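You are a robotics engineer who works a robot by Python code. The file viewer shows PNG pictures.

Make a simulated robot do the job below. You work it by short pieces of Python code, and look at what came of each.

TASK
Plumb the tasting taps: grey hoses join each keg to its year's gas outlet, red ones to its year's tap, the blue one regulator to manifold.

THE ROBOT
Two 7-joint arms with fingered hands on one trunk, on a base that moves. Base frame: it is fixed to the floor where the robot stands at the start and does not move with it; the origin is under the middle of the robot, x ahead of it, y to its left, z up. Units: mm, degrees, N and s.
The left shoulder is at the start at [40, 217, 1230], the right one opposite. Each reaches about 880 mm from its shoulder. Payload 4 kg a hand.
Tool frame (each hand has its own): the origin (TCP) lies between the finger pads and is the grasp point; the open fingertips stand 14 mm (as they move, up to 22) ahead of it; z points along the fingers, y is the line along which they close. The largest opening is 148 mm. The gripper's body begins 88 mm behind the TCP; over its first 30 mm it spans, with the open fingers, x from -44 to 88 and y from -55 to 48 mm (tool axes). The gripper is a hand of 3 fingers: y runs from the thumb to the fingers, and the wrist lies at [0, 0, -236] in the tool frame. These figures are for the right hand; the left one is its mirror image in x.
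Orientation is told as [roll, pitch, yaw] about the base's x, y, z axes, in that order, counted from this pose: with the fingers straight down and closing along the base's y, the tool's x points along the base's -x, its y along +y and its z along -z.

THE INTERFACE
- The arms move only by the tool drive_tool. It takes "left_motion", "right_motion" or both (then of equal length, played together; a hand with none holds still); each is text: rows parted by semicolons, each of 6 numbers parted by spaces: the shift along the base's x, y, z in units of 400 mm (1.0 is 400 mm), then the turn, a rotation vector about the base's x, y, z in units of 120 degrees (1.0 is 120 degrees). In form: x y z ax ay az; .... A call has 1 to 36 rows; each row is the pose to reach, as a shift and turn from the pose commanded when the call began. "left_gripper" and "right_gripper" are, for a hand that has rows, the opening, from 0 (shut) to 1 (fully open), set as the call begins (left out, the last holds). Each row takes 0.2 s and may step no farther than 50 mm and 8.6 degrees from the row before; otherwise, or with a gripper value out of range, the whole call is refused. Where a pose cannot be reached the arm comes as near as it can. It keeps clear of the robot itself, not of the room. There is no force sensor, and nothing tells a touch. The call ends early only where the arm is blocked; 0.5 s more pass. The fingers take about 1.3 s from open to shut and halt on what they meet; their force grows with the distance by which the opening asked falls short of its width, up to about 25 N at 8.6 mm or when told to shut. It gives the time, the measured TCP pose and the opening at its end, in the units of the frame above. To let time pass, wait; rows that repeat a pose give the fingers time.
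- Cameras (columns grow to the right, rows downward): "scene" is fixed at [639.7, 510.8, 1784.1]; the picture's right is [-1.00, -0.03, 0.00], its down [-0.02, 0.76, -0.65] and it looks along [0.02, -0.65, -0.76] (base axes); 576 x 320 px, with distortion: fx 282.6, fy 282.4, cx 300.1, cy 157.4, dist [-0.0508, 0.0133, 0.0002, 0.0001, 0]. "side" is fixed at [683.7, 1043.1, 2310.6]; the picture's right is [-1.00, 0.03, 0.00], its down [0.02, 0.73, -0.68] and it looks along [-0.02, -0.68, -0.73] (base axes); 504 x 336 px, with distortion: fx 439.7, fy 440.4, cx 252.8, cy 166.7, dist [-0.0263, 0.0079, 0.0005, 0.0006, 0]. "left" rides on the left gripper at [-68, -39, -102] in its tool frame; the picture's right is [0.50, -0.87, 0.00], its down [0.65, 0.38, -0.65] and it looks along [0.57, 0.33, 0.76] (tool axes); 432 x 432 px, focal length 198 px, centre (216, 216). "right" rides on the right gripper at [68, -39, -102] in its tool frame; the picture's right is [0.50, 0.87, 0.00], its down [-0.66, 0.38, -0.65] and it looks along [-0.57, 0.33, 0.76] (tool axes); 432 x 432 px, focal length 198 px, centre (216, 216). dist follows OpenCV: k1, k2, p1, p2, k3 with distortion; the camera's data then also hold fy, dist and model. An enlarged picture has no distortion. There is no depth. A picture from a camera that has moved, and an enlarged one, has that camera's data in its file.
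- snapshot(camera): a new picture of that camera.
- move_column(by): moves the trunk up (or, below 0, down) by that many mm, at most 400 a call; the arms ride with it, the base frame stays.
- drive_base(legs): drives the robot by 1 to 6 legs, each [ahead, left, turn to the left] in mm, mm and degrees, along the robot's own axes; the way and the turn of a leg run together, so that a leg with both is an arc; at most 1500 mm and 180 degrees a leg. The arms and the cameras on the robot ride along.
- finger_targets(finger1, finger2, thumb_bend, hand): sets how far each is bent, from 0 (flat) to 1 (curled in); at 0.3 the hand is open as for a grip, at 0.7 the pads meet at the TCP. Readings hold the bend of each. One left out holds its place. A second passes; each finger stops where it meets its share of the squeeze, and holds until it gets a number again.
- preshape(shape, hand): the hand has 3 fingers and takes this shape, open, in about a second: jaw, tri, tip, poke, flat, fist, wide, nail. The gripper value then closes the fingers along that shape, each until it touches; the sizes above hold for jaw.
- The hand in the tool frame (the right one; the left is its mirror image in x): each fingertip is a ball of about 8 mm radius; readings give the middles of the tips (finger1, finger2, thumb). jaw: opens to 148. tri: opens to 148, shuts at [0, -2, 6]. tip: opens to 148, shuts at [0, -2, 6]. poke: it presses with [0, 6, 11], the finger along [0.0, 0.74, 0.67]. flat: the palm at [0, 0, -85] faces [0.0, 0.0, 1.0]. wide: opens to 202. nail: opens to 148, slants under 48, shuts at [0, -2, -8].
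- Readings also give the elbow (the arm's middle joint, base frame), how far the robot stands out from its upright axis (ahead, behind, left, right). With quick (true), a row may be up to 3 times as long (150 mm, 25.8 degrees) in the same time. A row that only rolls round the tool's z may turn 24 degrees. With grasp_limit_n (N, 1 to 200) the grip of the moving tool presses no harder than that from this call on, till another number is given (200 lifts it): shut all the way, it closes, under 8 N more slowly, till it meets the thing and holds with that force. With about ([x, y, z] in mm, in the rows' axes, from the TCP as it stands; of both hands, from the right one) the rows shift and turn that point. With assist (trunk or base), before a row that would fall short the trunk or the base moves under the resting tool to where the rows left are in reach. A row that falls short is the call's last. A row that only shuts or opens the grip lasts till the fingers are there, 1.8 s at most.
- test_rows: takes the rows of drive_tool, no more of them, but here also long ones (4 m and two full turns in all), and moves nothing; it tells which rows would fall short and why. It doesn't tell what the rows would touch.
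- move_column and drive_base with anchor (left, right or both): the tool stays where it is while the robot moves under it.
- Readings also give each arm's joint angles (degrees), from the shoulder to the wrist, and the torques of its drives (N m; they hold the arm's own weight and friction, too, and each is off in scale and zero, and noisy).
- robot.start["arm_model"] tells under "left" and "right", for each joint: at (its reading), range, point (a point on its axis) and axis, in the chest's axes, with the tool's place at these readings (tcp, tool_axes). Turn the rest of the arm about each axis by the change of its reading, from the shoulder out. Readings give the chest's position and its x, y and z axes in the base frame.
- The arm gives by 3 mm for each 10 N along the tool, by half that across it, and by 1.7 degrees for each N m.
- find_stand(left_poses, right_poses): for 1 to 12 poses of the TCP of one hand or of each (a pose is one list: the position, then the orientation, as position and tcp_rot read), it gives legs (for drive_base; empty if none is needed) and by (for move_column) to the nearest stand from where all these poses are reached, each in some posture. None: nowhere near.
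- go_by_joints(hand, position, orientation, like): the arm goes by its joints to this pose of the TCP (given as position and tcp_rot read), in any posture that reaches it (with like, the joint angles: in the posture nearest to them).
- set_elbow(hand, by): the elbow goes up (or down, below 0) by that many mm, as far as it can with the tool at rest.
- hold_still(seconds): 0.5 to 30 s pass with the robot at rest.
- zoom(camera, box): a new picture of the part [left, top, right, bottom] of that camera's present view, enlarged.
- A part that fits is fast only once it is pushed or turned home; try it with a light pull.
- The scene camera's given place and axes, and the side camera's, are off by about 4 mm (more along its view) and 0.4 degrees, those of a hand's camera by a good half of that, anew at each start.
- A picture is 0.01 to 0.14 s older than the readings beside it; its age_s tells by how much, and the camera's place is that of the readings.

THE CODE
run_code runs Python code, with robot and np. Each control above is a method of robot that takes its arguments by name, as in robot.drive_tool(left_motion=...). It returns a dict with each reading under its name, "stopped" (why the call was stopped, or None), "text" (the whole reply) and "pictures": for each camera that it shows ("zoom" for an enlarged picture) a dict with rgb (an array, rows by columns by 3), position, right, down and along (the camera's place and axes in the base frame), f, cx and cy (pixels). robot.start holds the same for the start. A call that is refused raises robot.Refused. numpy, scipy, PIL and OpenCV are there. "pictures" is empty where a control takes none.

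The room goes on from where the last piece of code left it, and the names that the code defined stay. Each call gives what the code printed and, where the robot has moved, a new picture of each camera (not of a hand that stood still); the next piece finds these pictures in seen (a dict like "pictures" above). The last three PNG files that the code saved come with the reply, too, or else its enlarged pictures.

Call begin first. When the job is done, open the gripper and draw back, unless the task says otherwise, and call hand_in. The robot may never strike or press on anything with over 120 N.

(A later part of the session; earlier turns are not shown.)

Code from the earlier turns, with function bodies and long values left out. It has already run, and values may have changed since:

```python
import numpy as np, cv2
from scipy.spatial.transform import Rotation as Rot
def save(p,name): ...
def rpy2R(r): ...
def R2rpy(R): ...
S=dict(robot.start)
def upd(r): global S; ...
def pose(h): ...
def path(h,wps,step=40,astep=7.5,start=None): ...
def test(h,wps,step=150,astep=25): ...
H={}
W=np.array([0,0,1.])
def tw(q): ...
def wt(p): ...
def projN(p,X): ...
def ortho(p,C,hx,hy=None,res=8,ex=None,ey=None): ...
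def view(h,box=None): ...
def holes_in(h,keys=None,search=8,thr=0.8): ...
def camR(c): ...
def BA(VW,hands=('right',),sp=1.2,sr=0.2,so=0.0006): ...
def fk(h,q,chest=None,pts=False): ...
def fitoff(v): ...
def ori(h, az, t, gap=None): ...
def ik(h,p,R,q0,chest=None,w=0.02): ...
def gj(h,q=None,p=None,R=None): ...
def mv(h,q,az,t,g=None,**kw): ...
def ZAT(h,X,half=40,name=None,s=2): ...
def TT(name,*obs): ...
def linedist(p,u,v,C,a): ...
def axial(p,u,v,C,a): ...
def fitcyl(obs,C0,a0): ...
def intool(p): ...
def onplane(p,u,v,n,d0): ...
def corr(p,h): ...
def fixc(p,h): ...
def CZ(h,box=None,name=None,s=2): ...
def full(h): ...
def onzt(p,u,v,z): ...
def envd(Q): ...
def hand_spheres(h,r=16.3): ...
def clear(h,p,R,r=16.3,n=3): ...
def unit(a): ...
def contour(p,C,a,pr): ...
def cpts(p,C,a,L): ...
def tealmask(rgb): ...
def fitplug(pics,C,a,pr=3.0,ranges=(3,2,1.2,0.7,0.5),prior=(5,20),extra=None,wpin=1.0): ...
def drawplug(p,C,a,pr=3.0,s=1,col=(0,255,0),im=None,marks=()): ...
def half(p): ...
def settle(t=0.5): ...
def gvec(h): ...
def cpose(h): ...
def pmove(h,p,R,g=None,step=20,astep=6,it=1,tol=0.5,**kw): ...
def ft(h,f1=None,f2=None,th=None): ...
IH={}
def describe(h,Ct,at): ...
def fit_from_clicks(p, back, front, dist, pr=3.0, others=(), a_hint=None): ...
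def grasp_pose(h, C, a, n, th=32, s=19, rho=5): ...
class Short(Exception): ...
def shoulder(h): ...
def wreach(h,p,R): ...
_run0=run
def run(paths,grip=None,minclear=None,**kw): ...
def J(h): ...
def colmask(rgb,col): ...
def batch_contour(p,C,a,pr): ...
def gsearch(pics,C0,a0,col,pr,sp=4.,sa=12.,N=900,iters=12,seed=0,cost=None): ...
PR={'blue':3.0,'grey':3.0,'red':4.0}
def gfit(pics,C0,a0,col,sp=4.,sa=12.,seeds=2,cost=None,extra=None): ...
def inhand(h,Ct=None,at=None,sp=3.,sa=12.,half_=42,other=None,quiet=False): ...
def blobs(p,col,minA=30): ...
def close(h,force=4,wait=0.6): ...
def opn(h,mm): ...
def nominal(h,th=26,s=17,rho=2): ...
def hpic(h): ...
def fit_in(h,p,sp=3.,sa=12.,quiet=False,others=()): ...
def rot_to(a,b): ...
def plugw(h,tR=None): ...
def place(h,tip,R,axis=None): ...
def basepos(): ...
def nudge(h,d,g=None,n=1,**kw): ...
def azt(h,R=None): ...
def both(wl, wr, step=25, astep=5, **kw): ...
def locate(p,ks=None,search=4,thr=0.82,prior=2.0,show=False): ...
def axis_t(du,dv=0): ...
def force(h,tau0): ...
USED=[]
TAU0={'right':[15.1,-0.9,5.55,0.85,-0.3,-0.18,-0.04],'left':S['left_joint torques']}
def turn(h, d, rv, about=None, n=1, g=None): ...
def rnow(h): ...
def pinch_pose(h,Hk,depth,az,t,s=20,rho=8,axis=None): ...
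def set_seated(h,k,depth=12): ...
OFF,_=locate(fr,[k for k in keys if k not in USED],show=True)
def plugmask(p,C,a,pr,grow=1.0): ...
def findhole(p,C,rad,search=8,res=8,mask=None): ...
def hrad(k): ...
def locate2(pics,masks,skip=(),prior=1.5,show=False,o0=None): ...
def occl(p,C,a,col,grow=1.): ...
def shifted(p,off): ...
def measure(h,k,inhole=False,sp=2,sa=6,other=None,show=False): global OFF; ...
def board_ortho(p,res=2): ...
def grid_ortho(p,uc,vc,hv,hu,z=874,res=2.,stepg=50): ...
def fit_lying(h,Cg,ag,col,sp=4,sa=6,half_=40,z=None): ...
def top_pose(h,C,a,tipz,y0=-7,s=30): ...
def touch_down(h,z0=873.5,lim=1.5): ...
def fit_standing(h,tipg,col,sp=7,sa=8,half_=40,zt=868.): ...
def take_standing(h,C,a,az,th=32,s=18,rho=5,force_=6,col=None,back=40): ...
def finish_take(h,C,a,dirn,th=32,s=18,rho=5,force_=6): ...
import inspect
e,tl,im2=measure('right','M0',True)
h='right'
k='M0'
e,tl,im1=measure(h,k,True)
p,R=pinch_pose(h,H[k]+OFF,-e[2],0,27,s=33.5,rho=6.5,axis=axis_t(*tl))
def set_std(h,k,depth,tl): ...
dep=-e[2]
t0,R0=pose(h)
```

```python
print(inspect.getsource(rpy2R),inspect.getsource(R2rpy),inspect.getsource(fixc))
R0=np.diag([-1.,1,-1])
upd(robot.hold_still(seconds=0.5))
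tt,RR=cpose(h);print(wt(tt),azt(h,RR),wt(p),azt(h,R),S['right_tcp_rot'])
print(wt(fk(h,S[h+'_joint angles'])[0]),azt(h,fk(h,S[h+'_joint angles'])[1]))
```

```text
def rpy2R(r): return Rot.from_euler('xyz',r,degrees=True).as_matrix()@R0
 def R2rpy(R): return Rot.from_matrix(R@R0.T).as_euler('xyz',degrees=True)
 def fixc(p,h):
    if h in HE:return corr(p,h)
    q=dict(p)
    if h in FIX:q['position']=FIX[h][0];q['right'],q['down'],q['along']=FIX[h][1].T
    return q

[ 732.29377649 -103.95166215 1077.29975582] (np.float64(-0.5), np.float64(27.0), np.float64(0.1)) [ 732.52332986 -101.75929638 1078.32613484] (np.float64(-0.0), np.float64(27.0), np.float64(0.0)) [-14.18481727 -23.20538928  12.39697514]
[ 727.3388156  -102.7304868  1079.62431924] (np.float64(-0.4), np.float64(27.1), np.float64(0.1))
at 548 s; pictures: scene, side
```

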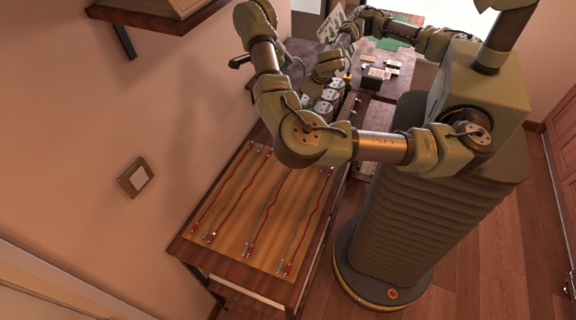

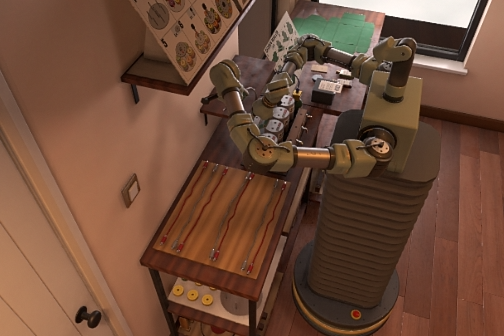

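```python
def rpy2R(r,_R=np.diag([-1.,1,-1])): return Rot.from_euler('xyz',r,degrees=True).as_matrix()@_R
def R2rpy(R,_R=np.diag([-1.,1,-1])): return Rot.from_matrix(R@_R.T).as_euler('xyz',degrees=True)
print([ (t_,clear(h,p,ori(h,0,t_),r=21)[0]) for t_ in (20,10,0,-3)])
def set_std(h,k,depth,tl):
    t,R=cpose(h);a=axis_t(*tl);IH[h]=(R.T@(H[k]+OFF+a*(depth-12)-t),R.T@a)
TAU0[h]=S[h+'_joint torques']
set_std(h,k,dep,[-5,0])
e,tl,im1=measure(h,k,True,sp=3,sa=10);save(im1,'a')
CZ('side',[200,60,340,170],'b',s=1.5)
import types
gl=set()
for n_,f_ in list(globals().items()):
    if isinstance(f_,types.FunctionType) and f_.__globals__ is globals():
        def names(c):
            s=set(c.co_names)
            for x in c.co_consts:
                if isinstance(x,types.CodeType):s|=names(x)
            return s
        gl|={x for x in names(f_.__code__) if x in globals()}
print(sorted(gl,key=len)[:90])
```

```text
[(20, ('shelf', 1.2)), (10, ('shelf', -1.5)), (0, ('shelf', -5.5)), (-3, ('shelf', -7.0))]
t 548 (35.1, [41]) tip-hole [-0.3  0.2 -2.7] tilt [-7.4  6.5] off [ 0.5 -0.9  0.4] 3 False tcp [ 731.8 -103.  1076.9] F [0. 0. 0.]
right theta 34.4 side -6.3 s [17.1 30.5 33.9] d [24.  22.7 13.8] rho 13.5 lat 5.1 tip [10.8  6.2 43.8]
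['W', 'T', 'V', 'Z', 'U', 'S', 'H', 'HE', 'fk', 'CZ', 'LP', 'tw', 'RB', 'wt', 'LB', 'PR', 'up', 'KV', 'TB', 'ZB', 'IH', 'np', 'AM', 'HB', 'OFF', 'FIX', 'onz', 'upd', 'BOX', 'GAP', 'Rot', 'ZAT', 'rel', 'ori', 'ray', 'run', 'fmt', 'cv2', 'tri', 'corr', 'gfit', 'envd', 'move', 'USED', 'proj', 'HOLD', 'hpic', 'hrad', 'fixc', 'camR', 'full', 'occl', 'save', 'TAU0', 'zero', 'pose', 'unit', 'path', 'gvec', 'keys', 'cpts', 'close', 'MOUNT', 'ortho', 'cpose', 'force', 'Short', 'Image', 'rpy2R', 'projN', 'nudge', 'R2rpy', 'robot', '_run0', 'fit_in', 'wreach', 'axis_t', 'rot_to', 'interp', 'settle', 'nominal', 'contour', 'locate2', 'fitplug', 'colmask', 'shifted', 'gsearch', 'linedist', 'describe', 'findhole']
at 548 s; pictures: a.png, b.png
```

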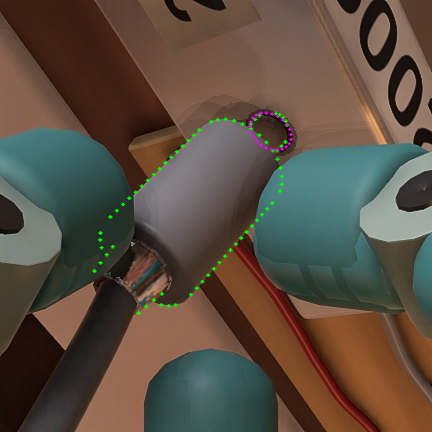

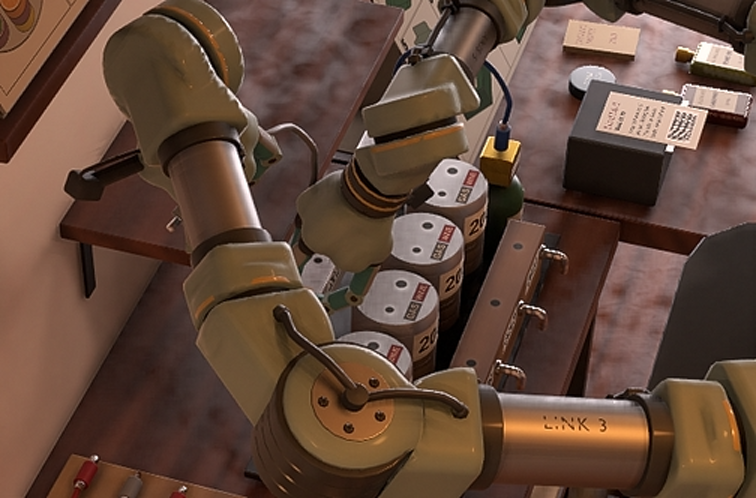

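```python
pp_,Rp=pinch_pose(h,H[k]+OFF,3.0,0,27,s=33.5,rho=6.5,axis=axis_t(-2,1.5));print(wt(pp_),clear(h,pp_,Rp,r=18))
Cw,aw_=plugw(h,cpose(h))
print(pmove(h,pp_,Rp))
nudge(h,[0,0,0],grasp_limit_n=25)
ft(h,.67,.665,.665)
set_std(h,k,3,[-4,3])
e,tl,im1=measure(h,k,True,sp=3,sa=10);save(im1,'a')
```

```text
[ 734.34067168 -105.26419461 1080.23093106] [('shelf', 2.3), ('man', 23.3), ('keg0', 51.0)]
(np.float64(1.6003877358027991), np.float64(0.5236478669766171), None)
None [0.67, 0.66, 0.66] r [13.7 15.9 16.8] [[11.2, 7.9, 6.3], [-13.9, 7.7, 5.9], [0.1, -16.8, 6.1]]
t 550 (32.1, [35]) tip-hole [-0.2  0.3 -2.6] tilt [-6.4  7.8] off [ 0.7 -0.8 -0. ] 3 False tcp [ 733.8 -105.8 1081.3] F [-0.4 -0.1  0.5]
right theta 33.9 side -7.9 s [22.9 33.6 37.4] d [20.3 17.2 11.1] rho 10.8 lat 3.8 tip [12.8 10.8 46.5]
at 550 s; pictures: scene, right, side, a.png
```

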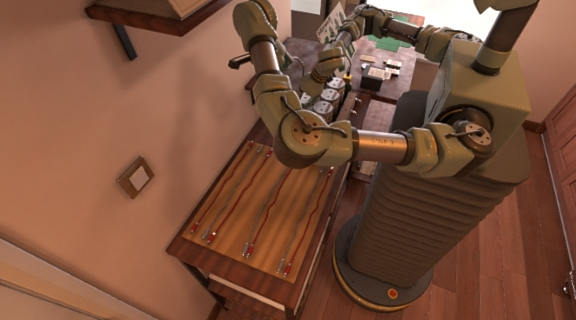

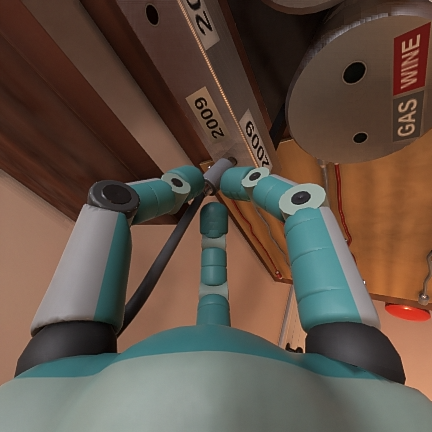

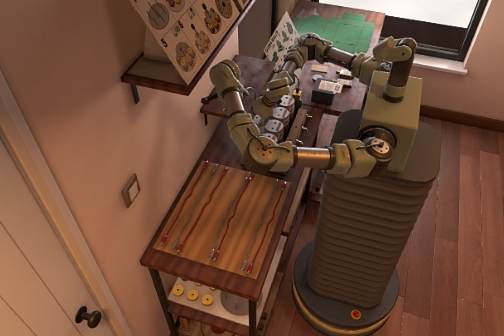

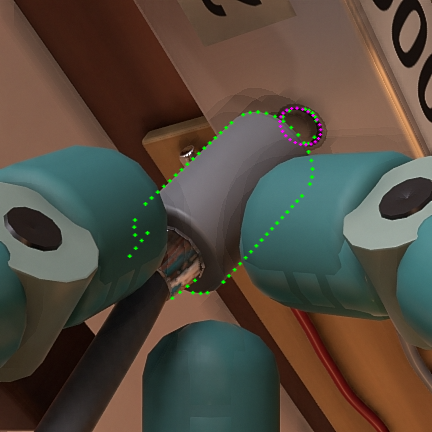

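```python
nudge(h,[0,0,0],grasp_limit_n=6)
ft(h,.64,.615,.615)
pp_,Rp=pinch_pose(h,H[k]+OFF,2.7,0,29,s=19,rho=5,axis=axis_t(-5,6));print(wt(pp_),clear(h,pp_,Rp,r=22))
print(pmove(h,pp_,Rp,step=6))
set_std(h,k,2.7,[-6,7])
e,tl,im1=measure(h,k,True,sp=3,sa=10);save(im1,'a')
```

```text
None [0.64, 0.62, 0.61] r [18.4 22.7 23.4] [[16.1, 9.0, 6.4], [-19.7, 11.2, 5.3], [0.3, -23.4, 6.6]]
[ 736.72054373 -107.01837625 1065.85858695] [('shelf', -0.5), ('man', 6.7), ('keg0', 35.1)]
(np.float64(0.8171193926811939), np.float64(0.24800818405847788), None)
t 553 (42.9, [50]) tip-hole [-0.3  0.2 -3.1] tilt [-8.3  6.9] off [ 0.1 -0.2 -0.4] 3 False tcp [ 736.3 -106.3 1065.7] F [-0.4 -0.7  0.9]
right theta 37.2 side -7.0 s [ 4.9 21.  26. ] d [20.  22.5 21.7] rho 6.8 lat 0.6 tip [ 9.3  9.2 31.7]
at 553 s; pictures: scene, right, side, a.png
```

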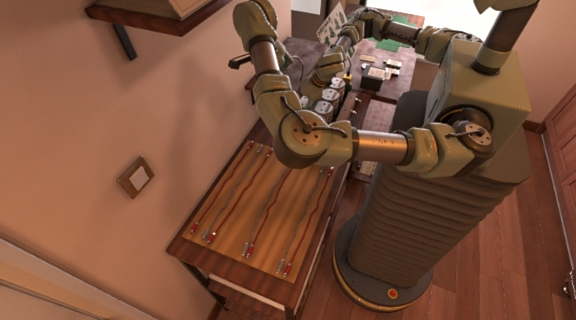

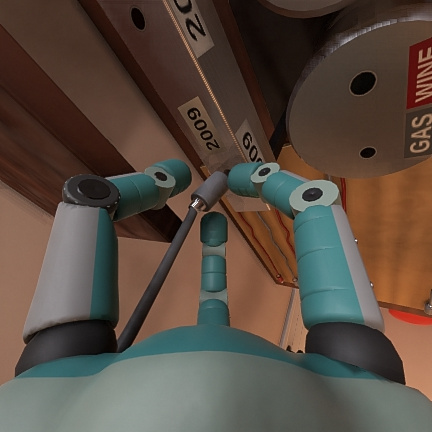

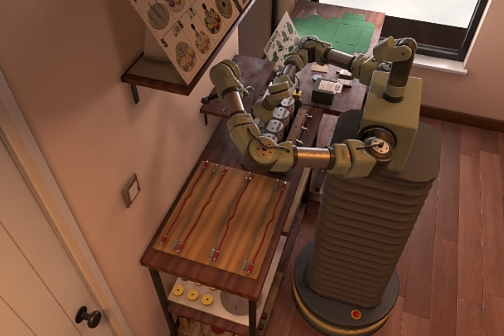

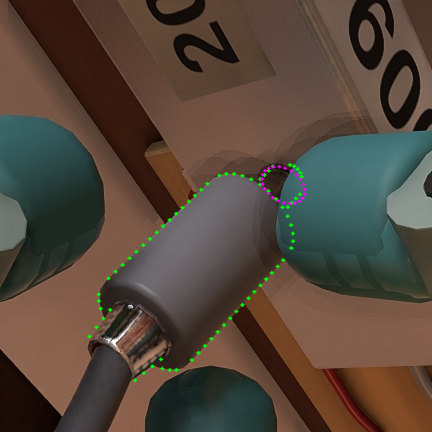

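```python
nudge(h,tw([0.3,0,-2.2]))
ft(h,.64,.655,.655)
set_std(h,k,3,[-6,5])
e,tl,im1=measure(h,k,True,sp=3,sa=10)
ft(h,.655,.672,.672)
e,tl,im2=measure(h,k,True,sp=3,sa=10);save(np.hstack([im1,im2]),'a')
```

```text
None [0.64, 0.64, 0.65] r [18.4 18.6 17.9] [[16.1, 9.0, 6.4], [-16.6, 8.4, 5.5], [0.4, -17.9, 6.6]]
t 555 (37.0, [41]) tip-hole [-0.2  0.1 -3.1] tilt [-7.7  6.6] off [ 0.8 -0.6  0.1] 3 False tcp [ 736.3 -106.8 1063.9] F [-0.1  0.3  0.2]
right theta 36.7 side -6.6 s [ 3.3 19.2 21. ] d [19.7 15.8 15.9] rho 6.3 lat -0.2 tip [ 8.2  9.  30.1]
None [0.65, 0.64, 0.68] r [18.  17.1 13.4] [[15.4, 9.3, 5.6], [-14.9, 8.4, 7.6], [-0.3, -13.4, 6.7]]
t 556 (31.4, [30]) tip-hole [-0.3 -0.1 -3.4] tilt [-6.9  1.5] off [-0.7  0.6  0.5] 3 False tcp [ 736.3 -106.9 1064.7] F [ 0.4 -0.1  1.6]
right theta 35.9 side -1.6 s [ 5.3 18.9 19.3] d [19.7 12.5 14.2] rho 5.8 lat -2.7 tip [ 8.8  9.2 31. ]
at 556 s; pictures: scene, right, side, a.png
```

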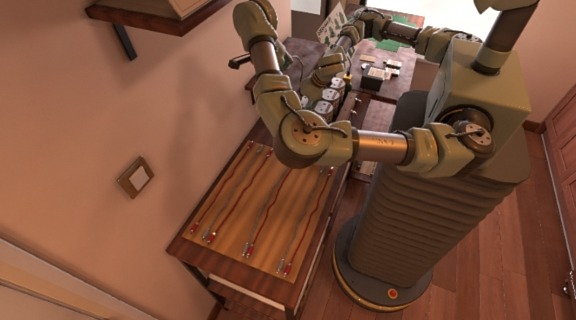

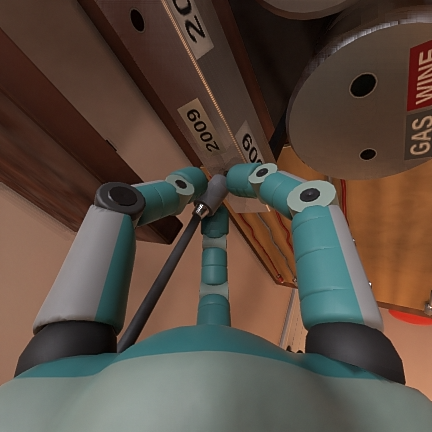

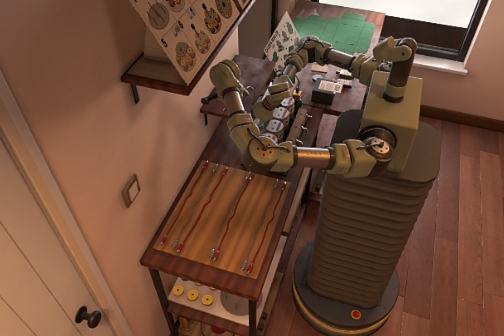

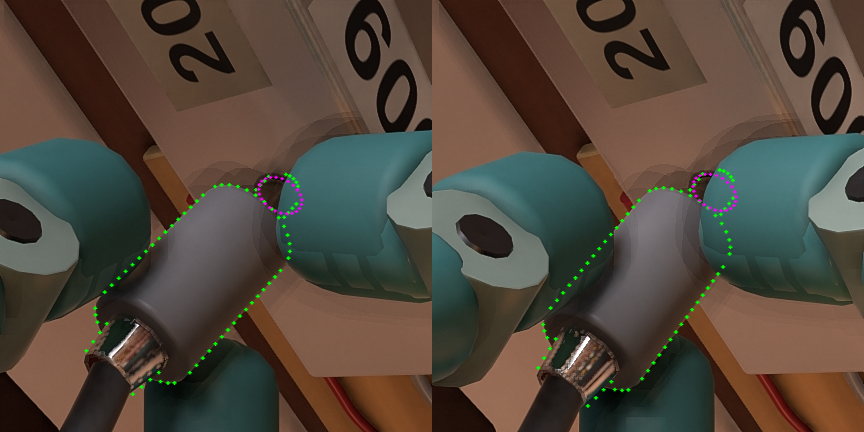

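```python
nudge(h,tw([-3.2,0.3,-1.5]))
e,tl,im1=measure(h,k,True,sp=2,sa=8)
nudge(h,tw([0,0,-3]))
e,tl,im2=measure(h,k,True,sp=2,sa=8);save(np.hstack([im1,im2]),'a')
```

```text
t 557 (33.7, [35]) tip-hole [ 0.2  0.1 -4.4] tilt [0.4 2.6] off [-0.1 -0.7  1.1] 3 False tcp [ 732.9 -105.9 1062.2] F [ 0.7 -0.3  1.3]
right theta 28.5 side -2.3 s [ 6.2 17.7 17.9] d [21.1 13.5 14.8] rho 5.7 lat -1.4 tip [ 5.8  6.3 31.6]
t 557 (32.5, [33]) tip-hole [ 0.4  0.3 -4.6] tilt [6.1 2.4] off [0.1 0.7 0.1] 3 False tcp [ 732.8 -105.7 1060.7] F [0.3 0.2 3.7]
right theta 22.8 side -2.2 s [ 7. 15. 17.] d [19.7 13.1 13.2] rho 3.2 lat -1.6 tip [ 4.9  5.9 30.7]
at 557 s; pictures: scene, right, side, a.png
```

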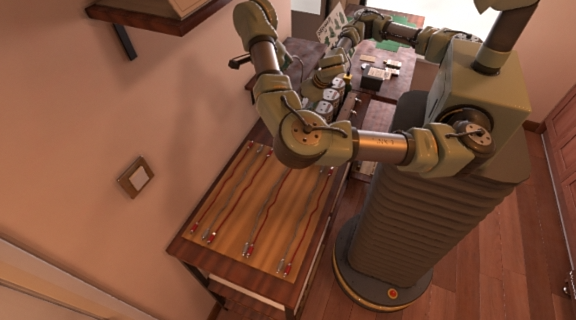

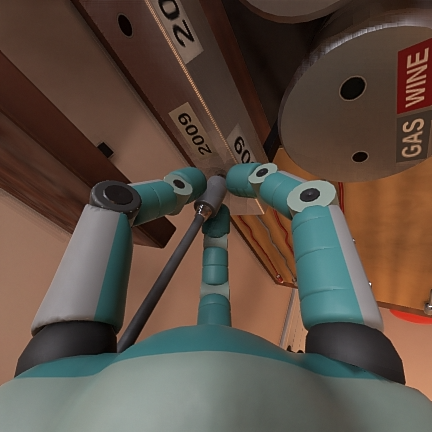

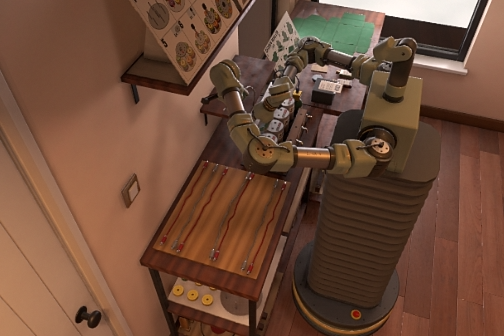

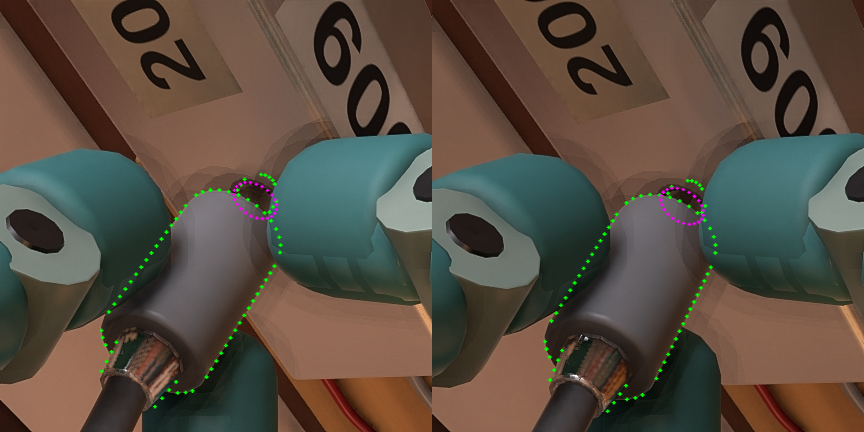

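```python
nudge(h,tw([1.5,0,1.5]))
ft(h,.655,.635,.635)
e,tl,im1=measure(h,k,True,sp=2,sa=8)
dep=-e[2]
pp_,Rp=pinch_pose(h,H[k]+OFF,dep,0,27,s=33.5,rho=6.0,axis=axis_t(*tl));print(wt(pp_),clear(h,pp_,Rp,r=18))
print(pmove(h,pp_,Rp,step=6))
set_std(h,k,dep,tl)
e,tl,im2=measure(h,k,True,sp=2,sa=8);save(np.hstack([im1,im2]),'a')
```

```text
None [0.65, 0.63, 0.63] r [18.  20.8 20.4] [[15.4, 9.3, 5.6], [-17.8, 10.8, 6.4], [-0.5, -20.4, 6.2]]
t 559 (40.1, [44]) tip-hole [ 0.3  0.3 -4.4] tilt [4.1 4.2] off [0.9 0.1 0.9] 3 False tcp [ 734.4 -106.3 1060.2] F [-0.2 -0.3  0.3]
right theta 24.7 side -4.0 s [ 5.5 15.2 18.1] d [18.8 18.3 20.1] rho 2.4 lat -1.5 tip [ 5.5  7.  29.2]
[ 730.83982705 -106.15347171 1079.42694594] [('shelf', 5.8), ('man', 22.9), ('keg0', 49.3)]
(np.float64(2.390271749229192), np.float64(0.40601164345574847), None)
t 561 (36.1, [43]) tip-hole [ 0.3  0.4 -4.1] tilt [4.8 5. ] off [-0.9  0.4  0.7] 3 False tcp [ 729.7 -105.6 1079.4] F [-0.4 -0.6  0.3]
right theta 21.9 side -5.0 s [25.5 33.6 37.1] d [22.1 20.  16.6] rho 5.6 lat 1.3 tip [ 8.6  8.1 48.5]
at 561 s; pictures: scene, right, side, a.png
```

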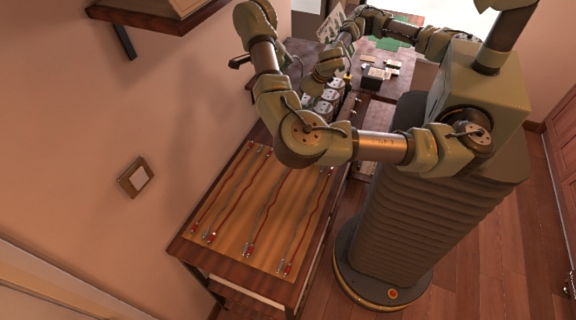

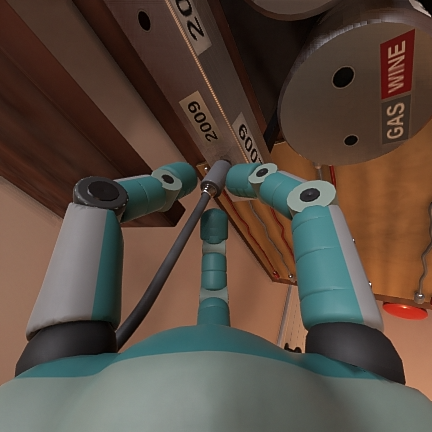

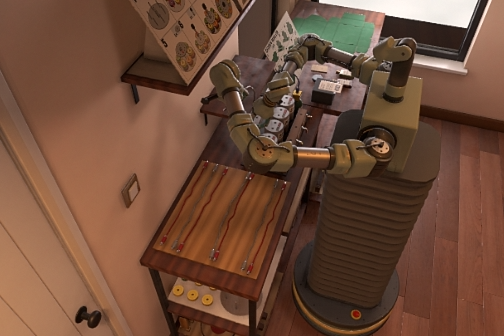

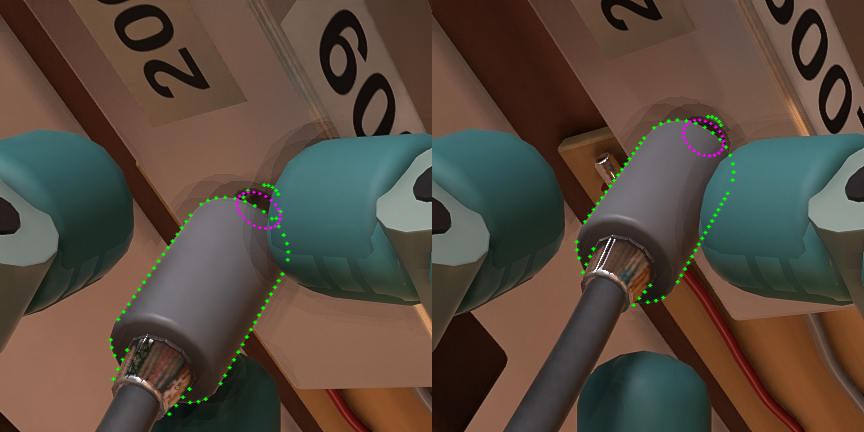

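```python
nudge(h,tw([0.6,-0.5,0]),grasp_limit_n=25)
ft(h,.67,.665,.665)
TAU0[h]=S[h+'_joint torques']
ft(h,None,.685,.685)
e,tl,im1=measure(h,k,True,sp=2,sa=8)
nudge(h,tw([1.5,1.5,-3]))
e,tl,im2=measure(h,k,True,sp=2,sa=8);save(np.hstack([im1,im2]),'a')
```

```text
None [0.67, 0.66, 0.66] r [14.1 15.3 15.5] [[12.3, 6.9, 6.2], [-13.1, 8.0, 5.5], [0.0, -15.5, 5.4]]
None [0.67, 0.68, 0.68] r [14.1 12.7 11.6] [[12.3, 6.9, 6.2], [-11.3, 5.7, 6.2], [-0.6, -11.6, 5.8]]
t 563 (27.6, [26]) tip-hole [ 0.4  0.3 -3.4] tilt [7.6 4. ] off [-0.9  0.3  0.5] 3 False tcp [ 729.7 -105.5 1079.8] F [-0.   0.2  0.1]
right theta 19.0 side -3.9 s [26.9 33.  34.6] d [16.4 11.7  9.5] rho 3.3 lat 0.6 tip [ 8.5  7.8 48.3]
t 564 (27.3, [25]) tip-hole [ 0.2  0.3 -3.4] tilt [4.7 2.7] off [0.6 0.9 0.9] 3 False tcp [ 732.  -104.7 1078.1] F [-0.8 -0.1  3.2]
right theta 22.1 side -2.7 s [24.1 31.5 32.6] d [16.1 11.6  9.6] rho 3.3 lat 0.4 tip [10.3  7.8 45.7]
at 564 s; pictures: scene, right, side, a.png
```

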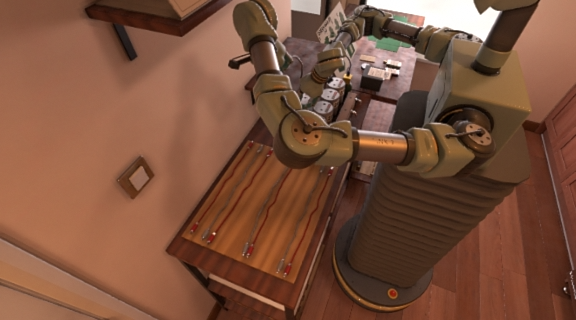

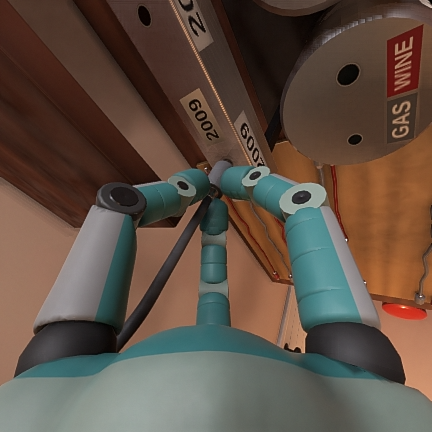

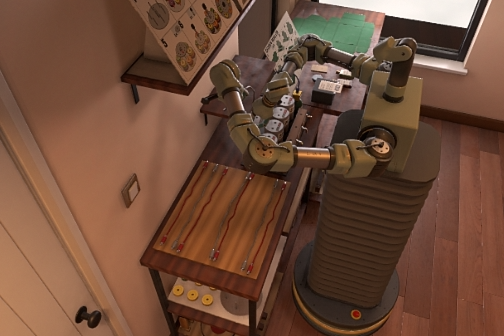

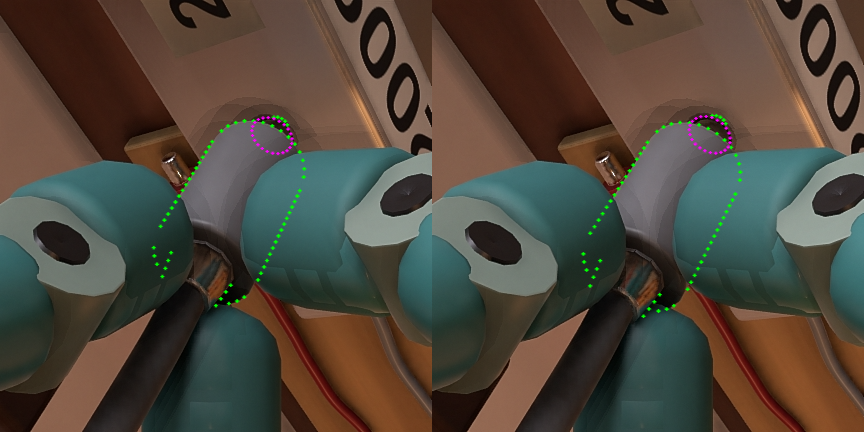

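```python
ims=[]
nudge(h,tw([2,1.2,-3]))
e,tl,im=measure(h,k,True,sp=2,sa=6);ims.append(im)
nudge(h,tw([0.4*tl[0],0.4*tl[1],-4]))
e,tl,im=measure(h,k,True,sp=2,sa=6);ims.append(im)
save(np.hstack(ims),'a')
```

```text
t 564 (25.7, [29]) tip-hole [ 0.   0.1 -6.2] tilt [ 0.5 -0.4] off [0.2 0.9 0.6] 3 False tcp [ 734.7 -103.9 1075. ] F [-0.3 -0.7  3.4]
right theta 26.2 side 0.4 s [22.5 32.5 31.2] d [15.7 11.4 10.6] rho 3.5 lat -0.9 tip [12.9  8.1 44.1]
t 565 (23.9, [28]) tip-hole [-0.3  0.3 -7.1] tilt [-2.9  3.2] off [-0.2 -0.2  0.6] 3 False tcp [ 733.9 -103.4 1074.3] F [0.5 0.9 7.6]
right theta 30.0 side -3.1 s [21.5 30.3 31.2] d [18.2 10.7  9.5] rho 6.9 lat 2.1 tip [13.   7.8 44.3]
at 565 s; pictures: scene, right, side, a.png
```

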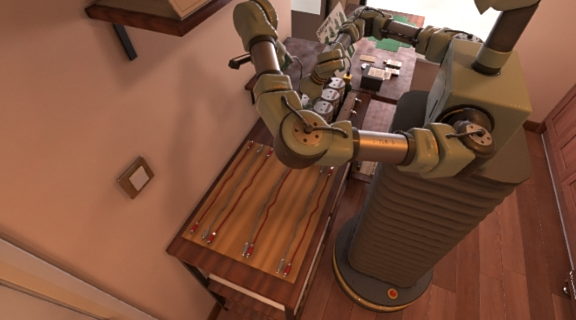

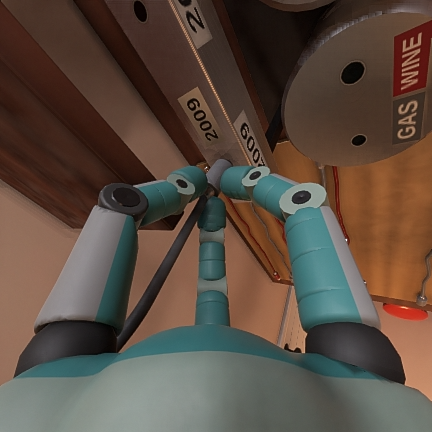

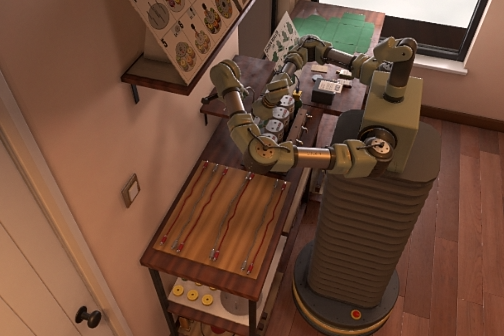

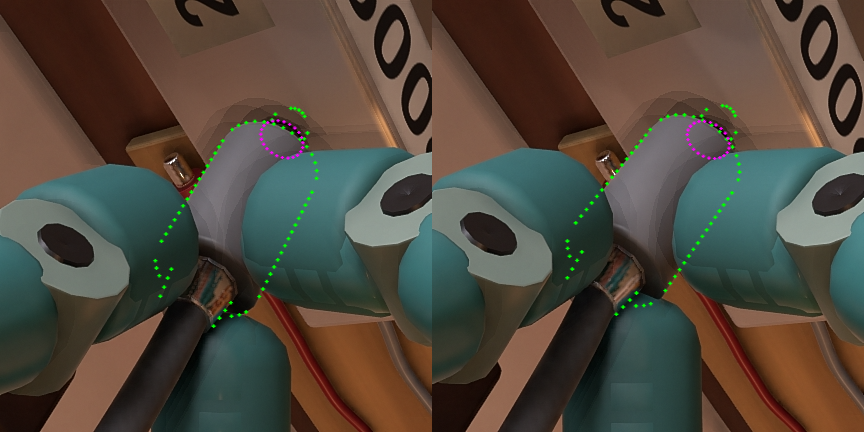

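```python
ims=[]
for i in range(3):
    nudge(h,tw([0,0,-3.5]))
    e,tl,im=measure(h,k,True,sp=2,sa=5);ims.append(im)
    Fz=force(h,TAU0[h])[2]
    if Fz>16.5:break
save(np.hstack(ims),'a')
```

```text
t 566 (19.4, [23]) tip-hole [ 0.5 -0.2 -6.7] tilt [ 4.8 -2.7] off [0.8 0.3 1. ] 3 False tcp [ 734.4 -103.  1072.2] F [ 0.1 -0.1 10.7]
right theta 22.5 side 2.9 s [21.2 29.6 29.5] d [14.  12.1 10.7] rho 1.1 lat -1.3 tip [12.3  6.4 42.2]
t 567 (23.1, [21]) tip-hole [ -0.7  -0.  -10.6] tilt [-4.5  0.9] off [ 1.3  0.3 -0.3] 3 False tcp [ 734.4 -103.  1068.2] F [-0.9  1.4 10.5]
right theta 31.7 side -0.7 s [18.6 29.7 28.2] d [17.9 10.2 11.7] rho 7.1 lat 0.9 tip [13.1  7.1 41.6]
t 568 (22.1, [20]) tip-hole [ -0.4  -0.4 -12.5] tilt [-1.5 -2.7] off [ 0.1 -0.1  0.7] 3 False tcp [ 735.9 -103.8 1064.9] F [ 3.3 -1.   8.7]
right theta 28.7 side 2.9 s [18.  30.2 29.5] d [15.1 10.5 12.3] rho 3.2 lat -1.9 tip [13.3  7.7 39.8]
at 568 s; pictures: scene, right, side, a.png
```

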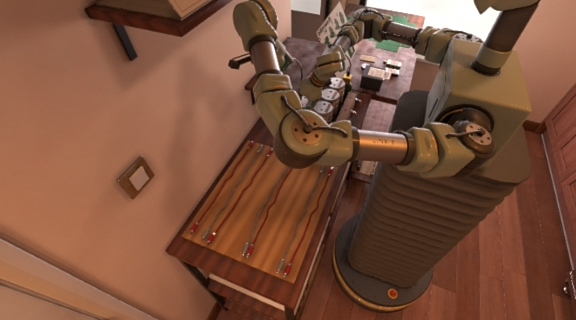

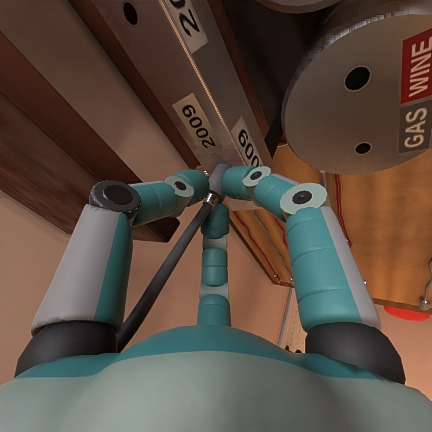

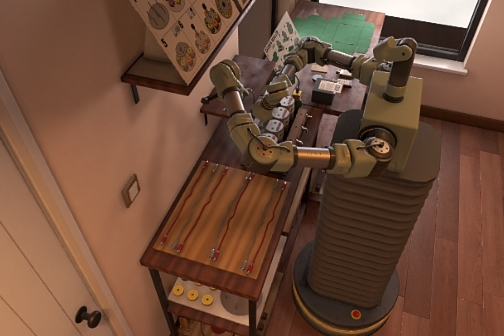

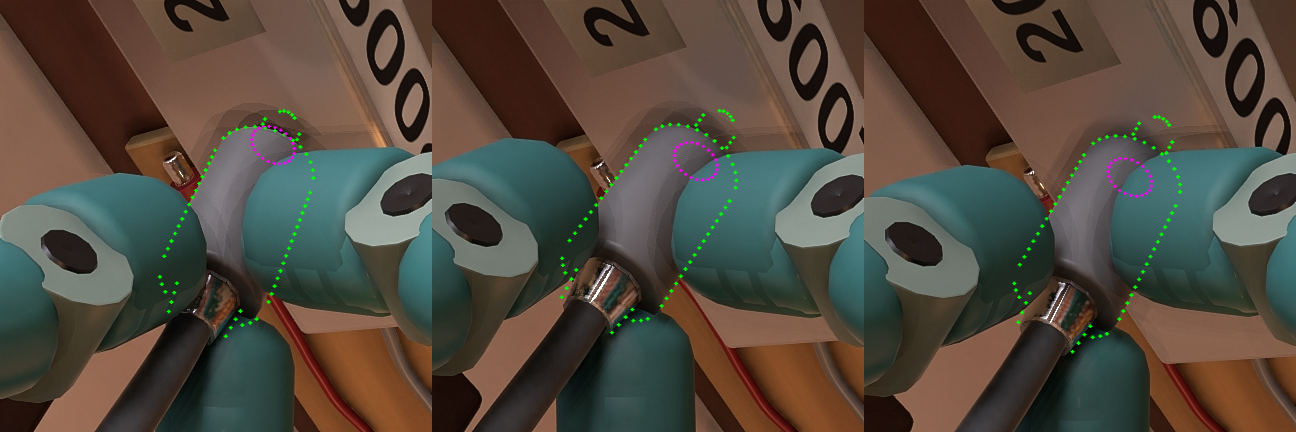

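```python
ims=[]
for i in range(2):
    nudge(h,tw([0,0,-3.5]))
    print(wt(cpose(h)[0]).round(1),force(h,TAU0[h]))
nudge(h,tw([0,0,9]),n=2)
ft(h,.64,.62,.62)
set_seated(h,k)
e,tl,im=measure(h,k,True,sp=2,sa=4);save(im,'a')
```

```text
[ 735.4 -104.5 1055.5] [ 1.  -0.3 -1.2]
[ 735.4 -107.8 1053.8] [ 2.1 -5.1  2.1]
None [0.64, 0.62, 0.62] r [18.8 21.8 22.7] [[16.6, 8.9, 5.7], [-19.1, 10.5, 5.1], [0.3, -22.7, 5.3]]
t 572 (35.0, [41]) tip-hole [ -0.4  -0.4 -12.3] tilt [-1.7 -3.3] off [ 1.2 -0.   1. ] 3 False tcp [ 734.1 -103.5 1061.5] F [-0.1  0.2  0.1]
right theta 28.5 side 3.2 s [12.6 28.5 26.1] d [21.5 17.3 22.3] rho 5.4 lat -1.8 tip [10.3  5.7 37.6]
at 572 s; pictures: scene, right, side, a.png
```

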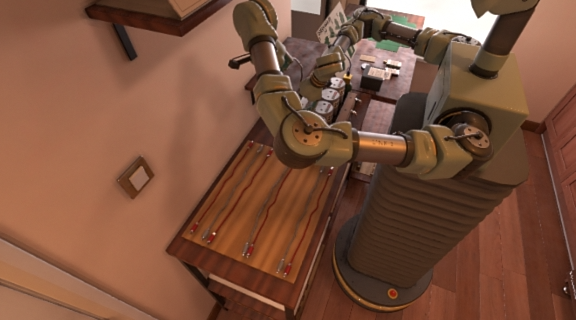

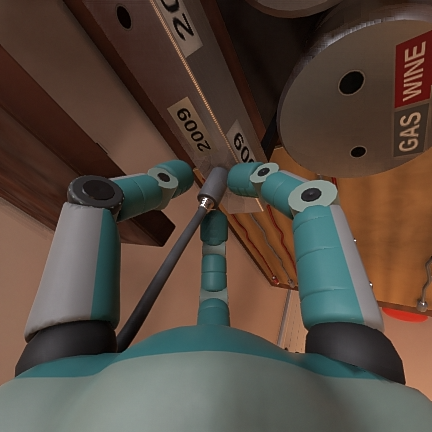

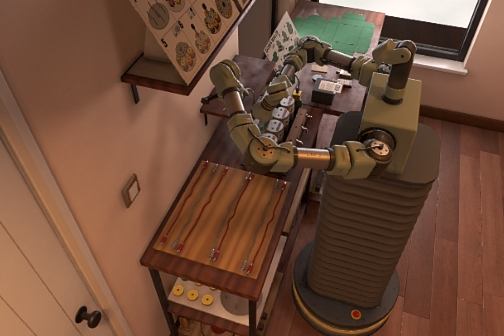

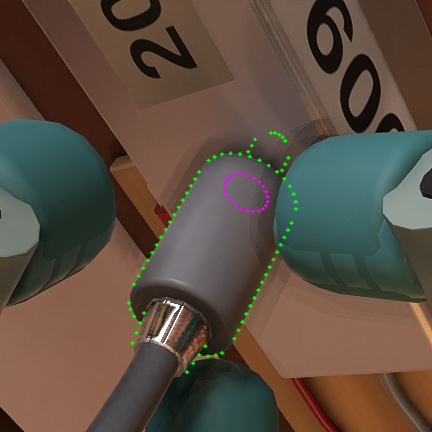

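```python
def pulltest_m(h,k):
    ft(h,.58,.62,.62)
    pp_,Rp=pinch_pose(h,H[k]+OFF,12,0,27,s=20,rho=7.5);pmove(h,pp_,Rp,step=6)
    nudge(h,[0,0,0],grasp_limit_n=12)
    ft(h,None,.69,.69);TAU0[h]=S[h+'_joint torques'];z0=cpose(h)[0][2]
    for i in range(2):
        nudge(h,[0,0,3.5]);print('pull',round(cpose(h)[0][2]-z0,1),force(h,TAU0[h]))
    nudge(h,[0,0,-6]);ft(h,.6,.61,.61);set_seated(h,k)
    return measure(h,k,True,sp=2,sa=4)
e,tl,im=pulltest_m(h,k);save(im,'a')
```

```text
None [0.57, 0.62, 0.62] r [31.  21.8 22.7] [[26.7, 15.7, 5.9], [-19.1, 10.5, 5.1], [0.3, -22.7, 5.3]]
None [0.57, 0.63, 0.7] r [33.  18.5 10.7] [[28.5, 16.6, 6.7], [-15.6, 9.9, 9.6], [0.2, -10.7, 6.4]]
pull 0.9 [ 2.2 -0.3 -4.9]
pull 2.9 [ 1.2 -0.3 -7.6]
None [0.6, 0.59, 0.61] r [26.5 27.4 25.3] [[23.0, 13.2, 6.2], [-23.3, 14.5, 10.0], [0.1, -25.3, 6.3]]
t 579 (37.5, [48]) tip-hole [ -0.2  -0.6 -12. ] tilt [-0.5 -4.3] off [0.1 0.  0.7] 3 False tcp [ 732.4 -103.6 1057.4] F [-2.   3.5 -2.2]
right theta 27.5 side 4.4 s [ 4.6 21.3 20.8] d [29.2 23.3 24.9] rho 6.5 lat -2.2 tip [ 7.3  3.9 34.4]
at 579 s; pictures: scene, right, side, a.png
```

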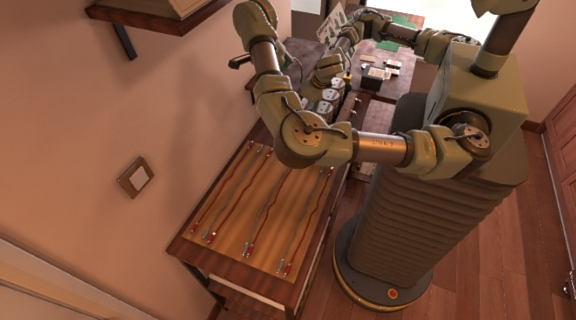

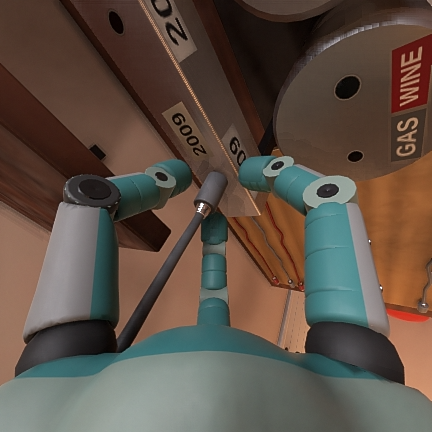

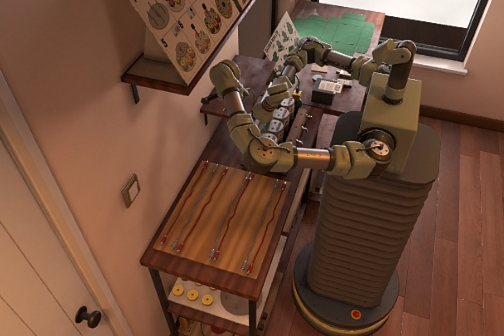

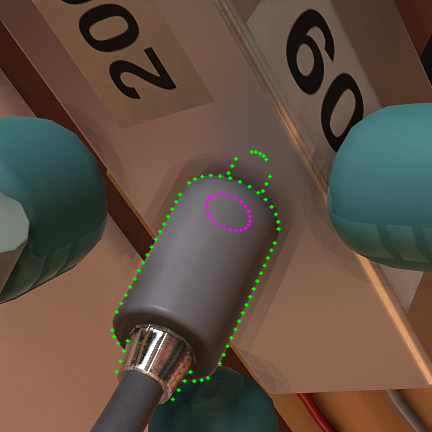

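```python
USED.append('M0')
t_,R_=pose('right')
run({'right':path('right',[(t_+tw([-20,0,8]),None),(t_+tw([-70,0,45]),None),(tw([600,-200,1180]),ori('right',10,25))],18,5)})
CZ('side',[170,40,350,220],'a',s=1.5)
print(azt('left'),wt(pose('left')[0]))
im=fit_in('left',hpic('left'),4,15);save(im,'b');print([wt(x).round(2) for x in plugw('left')])
```

```text
(np.float64(-79.5), np.float64(29.8), np.float64(0.0)) [ 745.80493027   62.61681873 1313.4       ]
(14.8, [17]) left theta 13.1 side 9.4 s [35.  36.2 39.4] d [12.7 15.7  8.9] rho -5.5 lat -2.7 tip [-9.9  8.9 38.4]
[array([ 744.51,   54.42, 1273.6 ]), array([-0.11, -0.31, -0.94])]
at 583 s; pictures: scene, right, side, a.png, b.png
```

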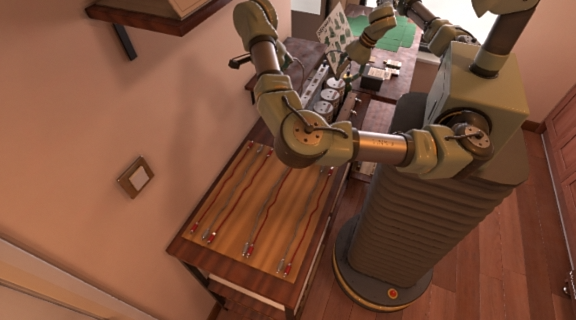

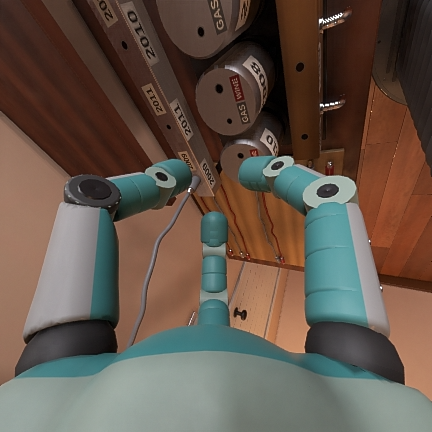

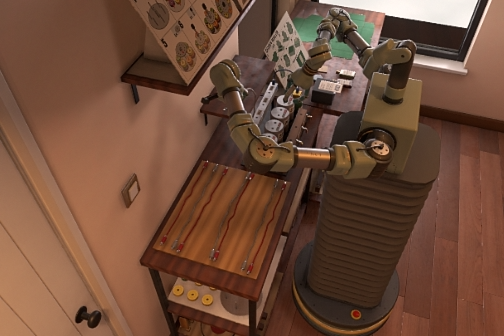

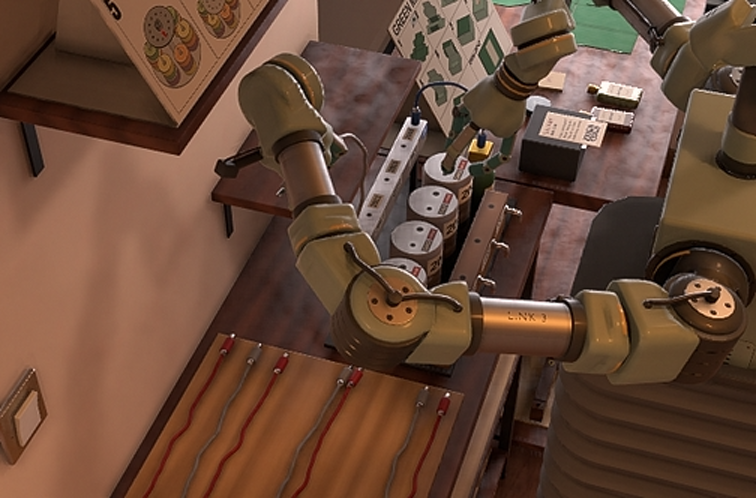

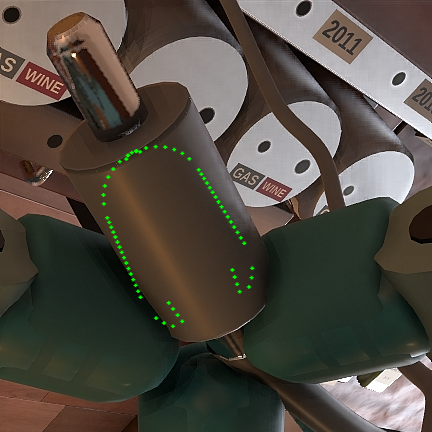

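```python
pl_=hpic('left')
best=None
for az_ in (180,195,210):
    for el_ in (0,-15):
        a_=np.array([np.cos(np.radians(az_))*np.cos(np.radians(el_)),np.sin(np.radians(az_))*np.cos(np.radians(el_)),np.sin(np.radians(el_))])
        t_,R_=pl_['tcp'];C_,aa_,n_=gfit([pl_],t_+R_@(np.array([0,-2,-6])+30*a_),R_@a_,'grey',4,12)
        print(az_,el_,n_,(R_.T@(C_-t_)).round(1),(R_.T@aa_).round(2),wt(aa_).round(2))
        if best is None or n_[0]>best[0]:best=(n_[0],C_,aa_)
save(drawplug(pl_,best[1],best[2],PR['grey']),'a')
IH['left']=(R_.T@(best[1]-t_),R_.T@best[2])
```

```text
180 0 (32.7, [42]) [-33.6  -7.5  -8. ] [-1.   -0.08  0.01] [ 0.43  0.8  -0.42]
180 -15 (30.4, [50]) [-33.2  -7.6  -8.9] [-0.99 -0.1  -0.1 ] [ 0.44  0.84 -0.32]
195 0 (32.7, [42]) [-33.6  -7.5  -8.1] [-1.   -0.08  0.01] [ 0.43  0.8  -0.42]
195 -15 (30.6, [49]) [-33.2  -7.6  -9. ] [-0.99 -0.1  -0.1 ] [ 0.44  0.84 -0.32]
210 0 (27.5, [52]) [-33.2  -7.6  -8.9] [-0.99 -0.1  -0.09] [ 0.44  0.84 -0.32]
210 -15 (26.6, [50]) [-33.1  -7.7  -9.1] [-0.99 -0.11 -0.12] [ 0.44  0.85 -0.3 ]
at 583 s; pictures: a.png
```

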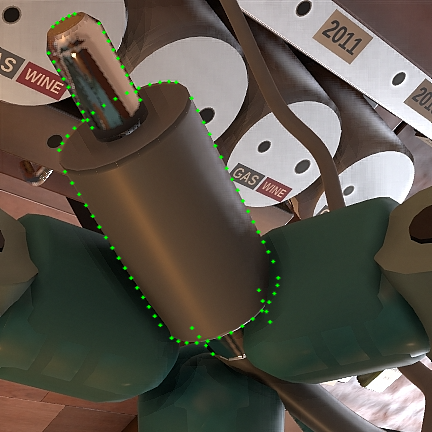

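```python
pe,Re=place('left',tw([778,80,876]),ori('left',-65,48),unit(tw([0.05,0.65,-0.76])))
print(wt(pe).round(),azt('left',Re),clear('left',pe,Re,r=20),wreach('left',pe,Re))
wps=[(tw([760,75,1180]),None),(tw([775,75,1020]),Re),(pe+W*20,Re)]
print(test('left',wps))
```

```text
[774.  43. 905.] (np.float64(-40.4), np.float64(48.4), np.float64(-21.1)) [('board', 10.5), ('table', 16.5), ('man', 98.0)] 548.4063821106182
every row is in reach
left fingertips at the last pose, as now bent (base frame): [[736.0, -210.0, 922.0], [735.0, -223.0, 935.0], [754.0, -219.0, 932.0]]
at 583 s; pictures: scene, side
```

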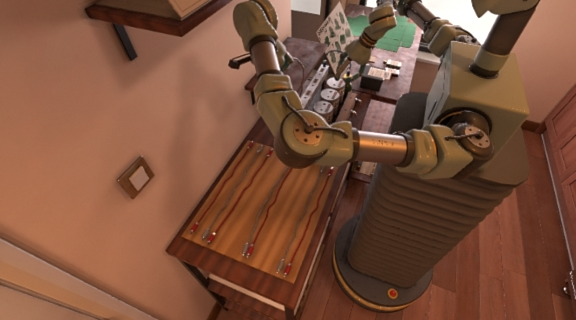

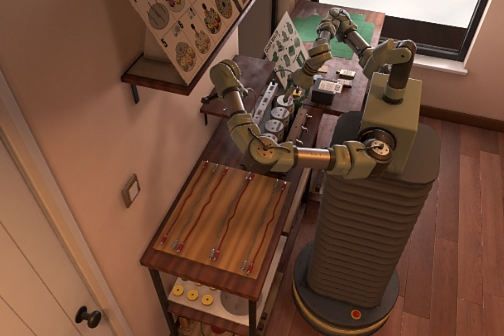

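```python
pe,Re=place('left',tw([778,85,880]),ori('left',-60,38),unit(tw([0.05,0.8,-0.58])))
print(wt(pe).round(),azt('left',Re),clear('left',pe,Re,r=24),wreach('left',pe,Re))
wps=[(tw([760,75,1180]),None),(tw([775,70,1020]),Re),(pe+W*25,Re)]
run({'left':path('left',wps,25,5)})
CZ('scene',[200,60,380,200],'a',s=1.5);CZ('side',[170,60,350,220],'b',s=1.2)
```

```text
[774.  42. 899.] (np.float64(-49.6), np.float64(38.9), np.float64(-7.7)) [('board', 5.0), ('table', 11.0), ('man', 89.3)] 533.0230415216106
at 588 s; pictures: scene, left, side, a.png, b.png
```

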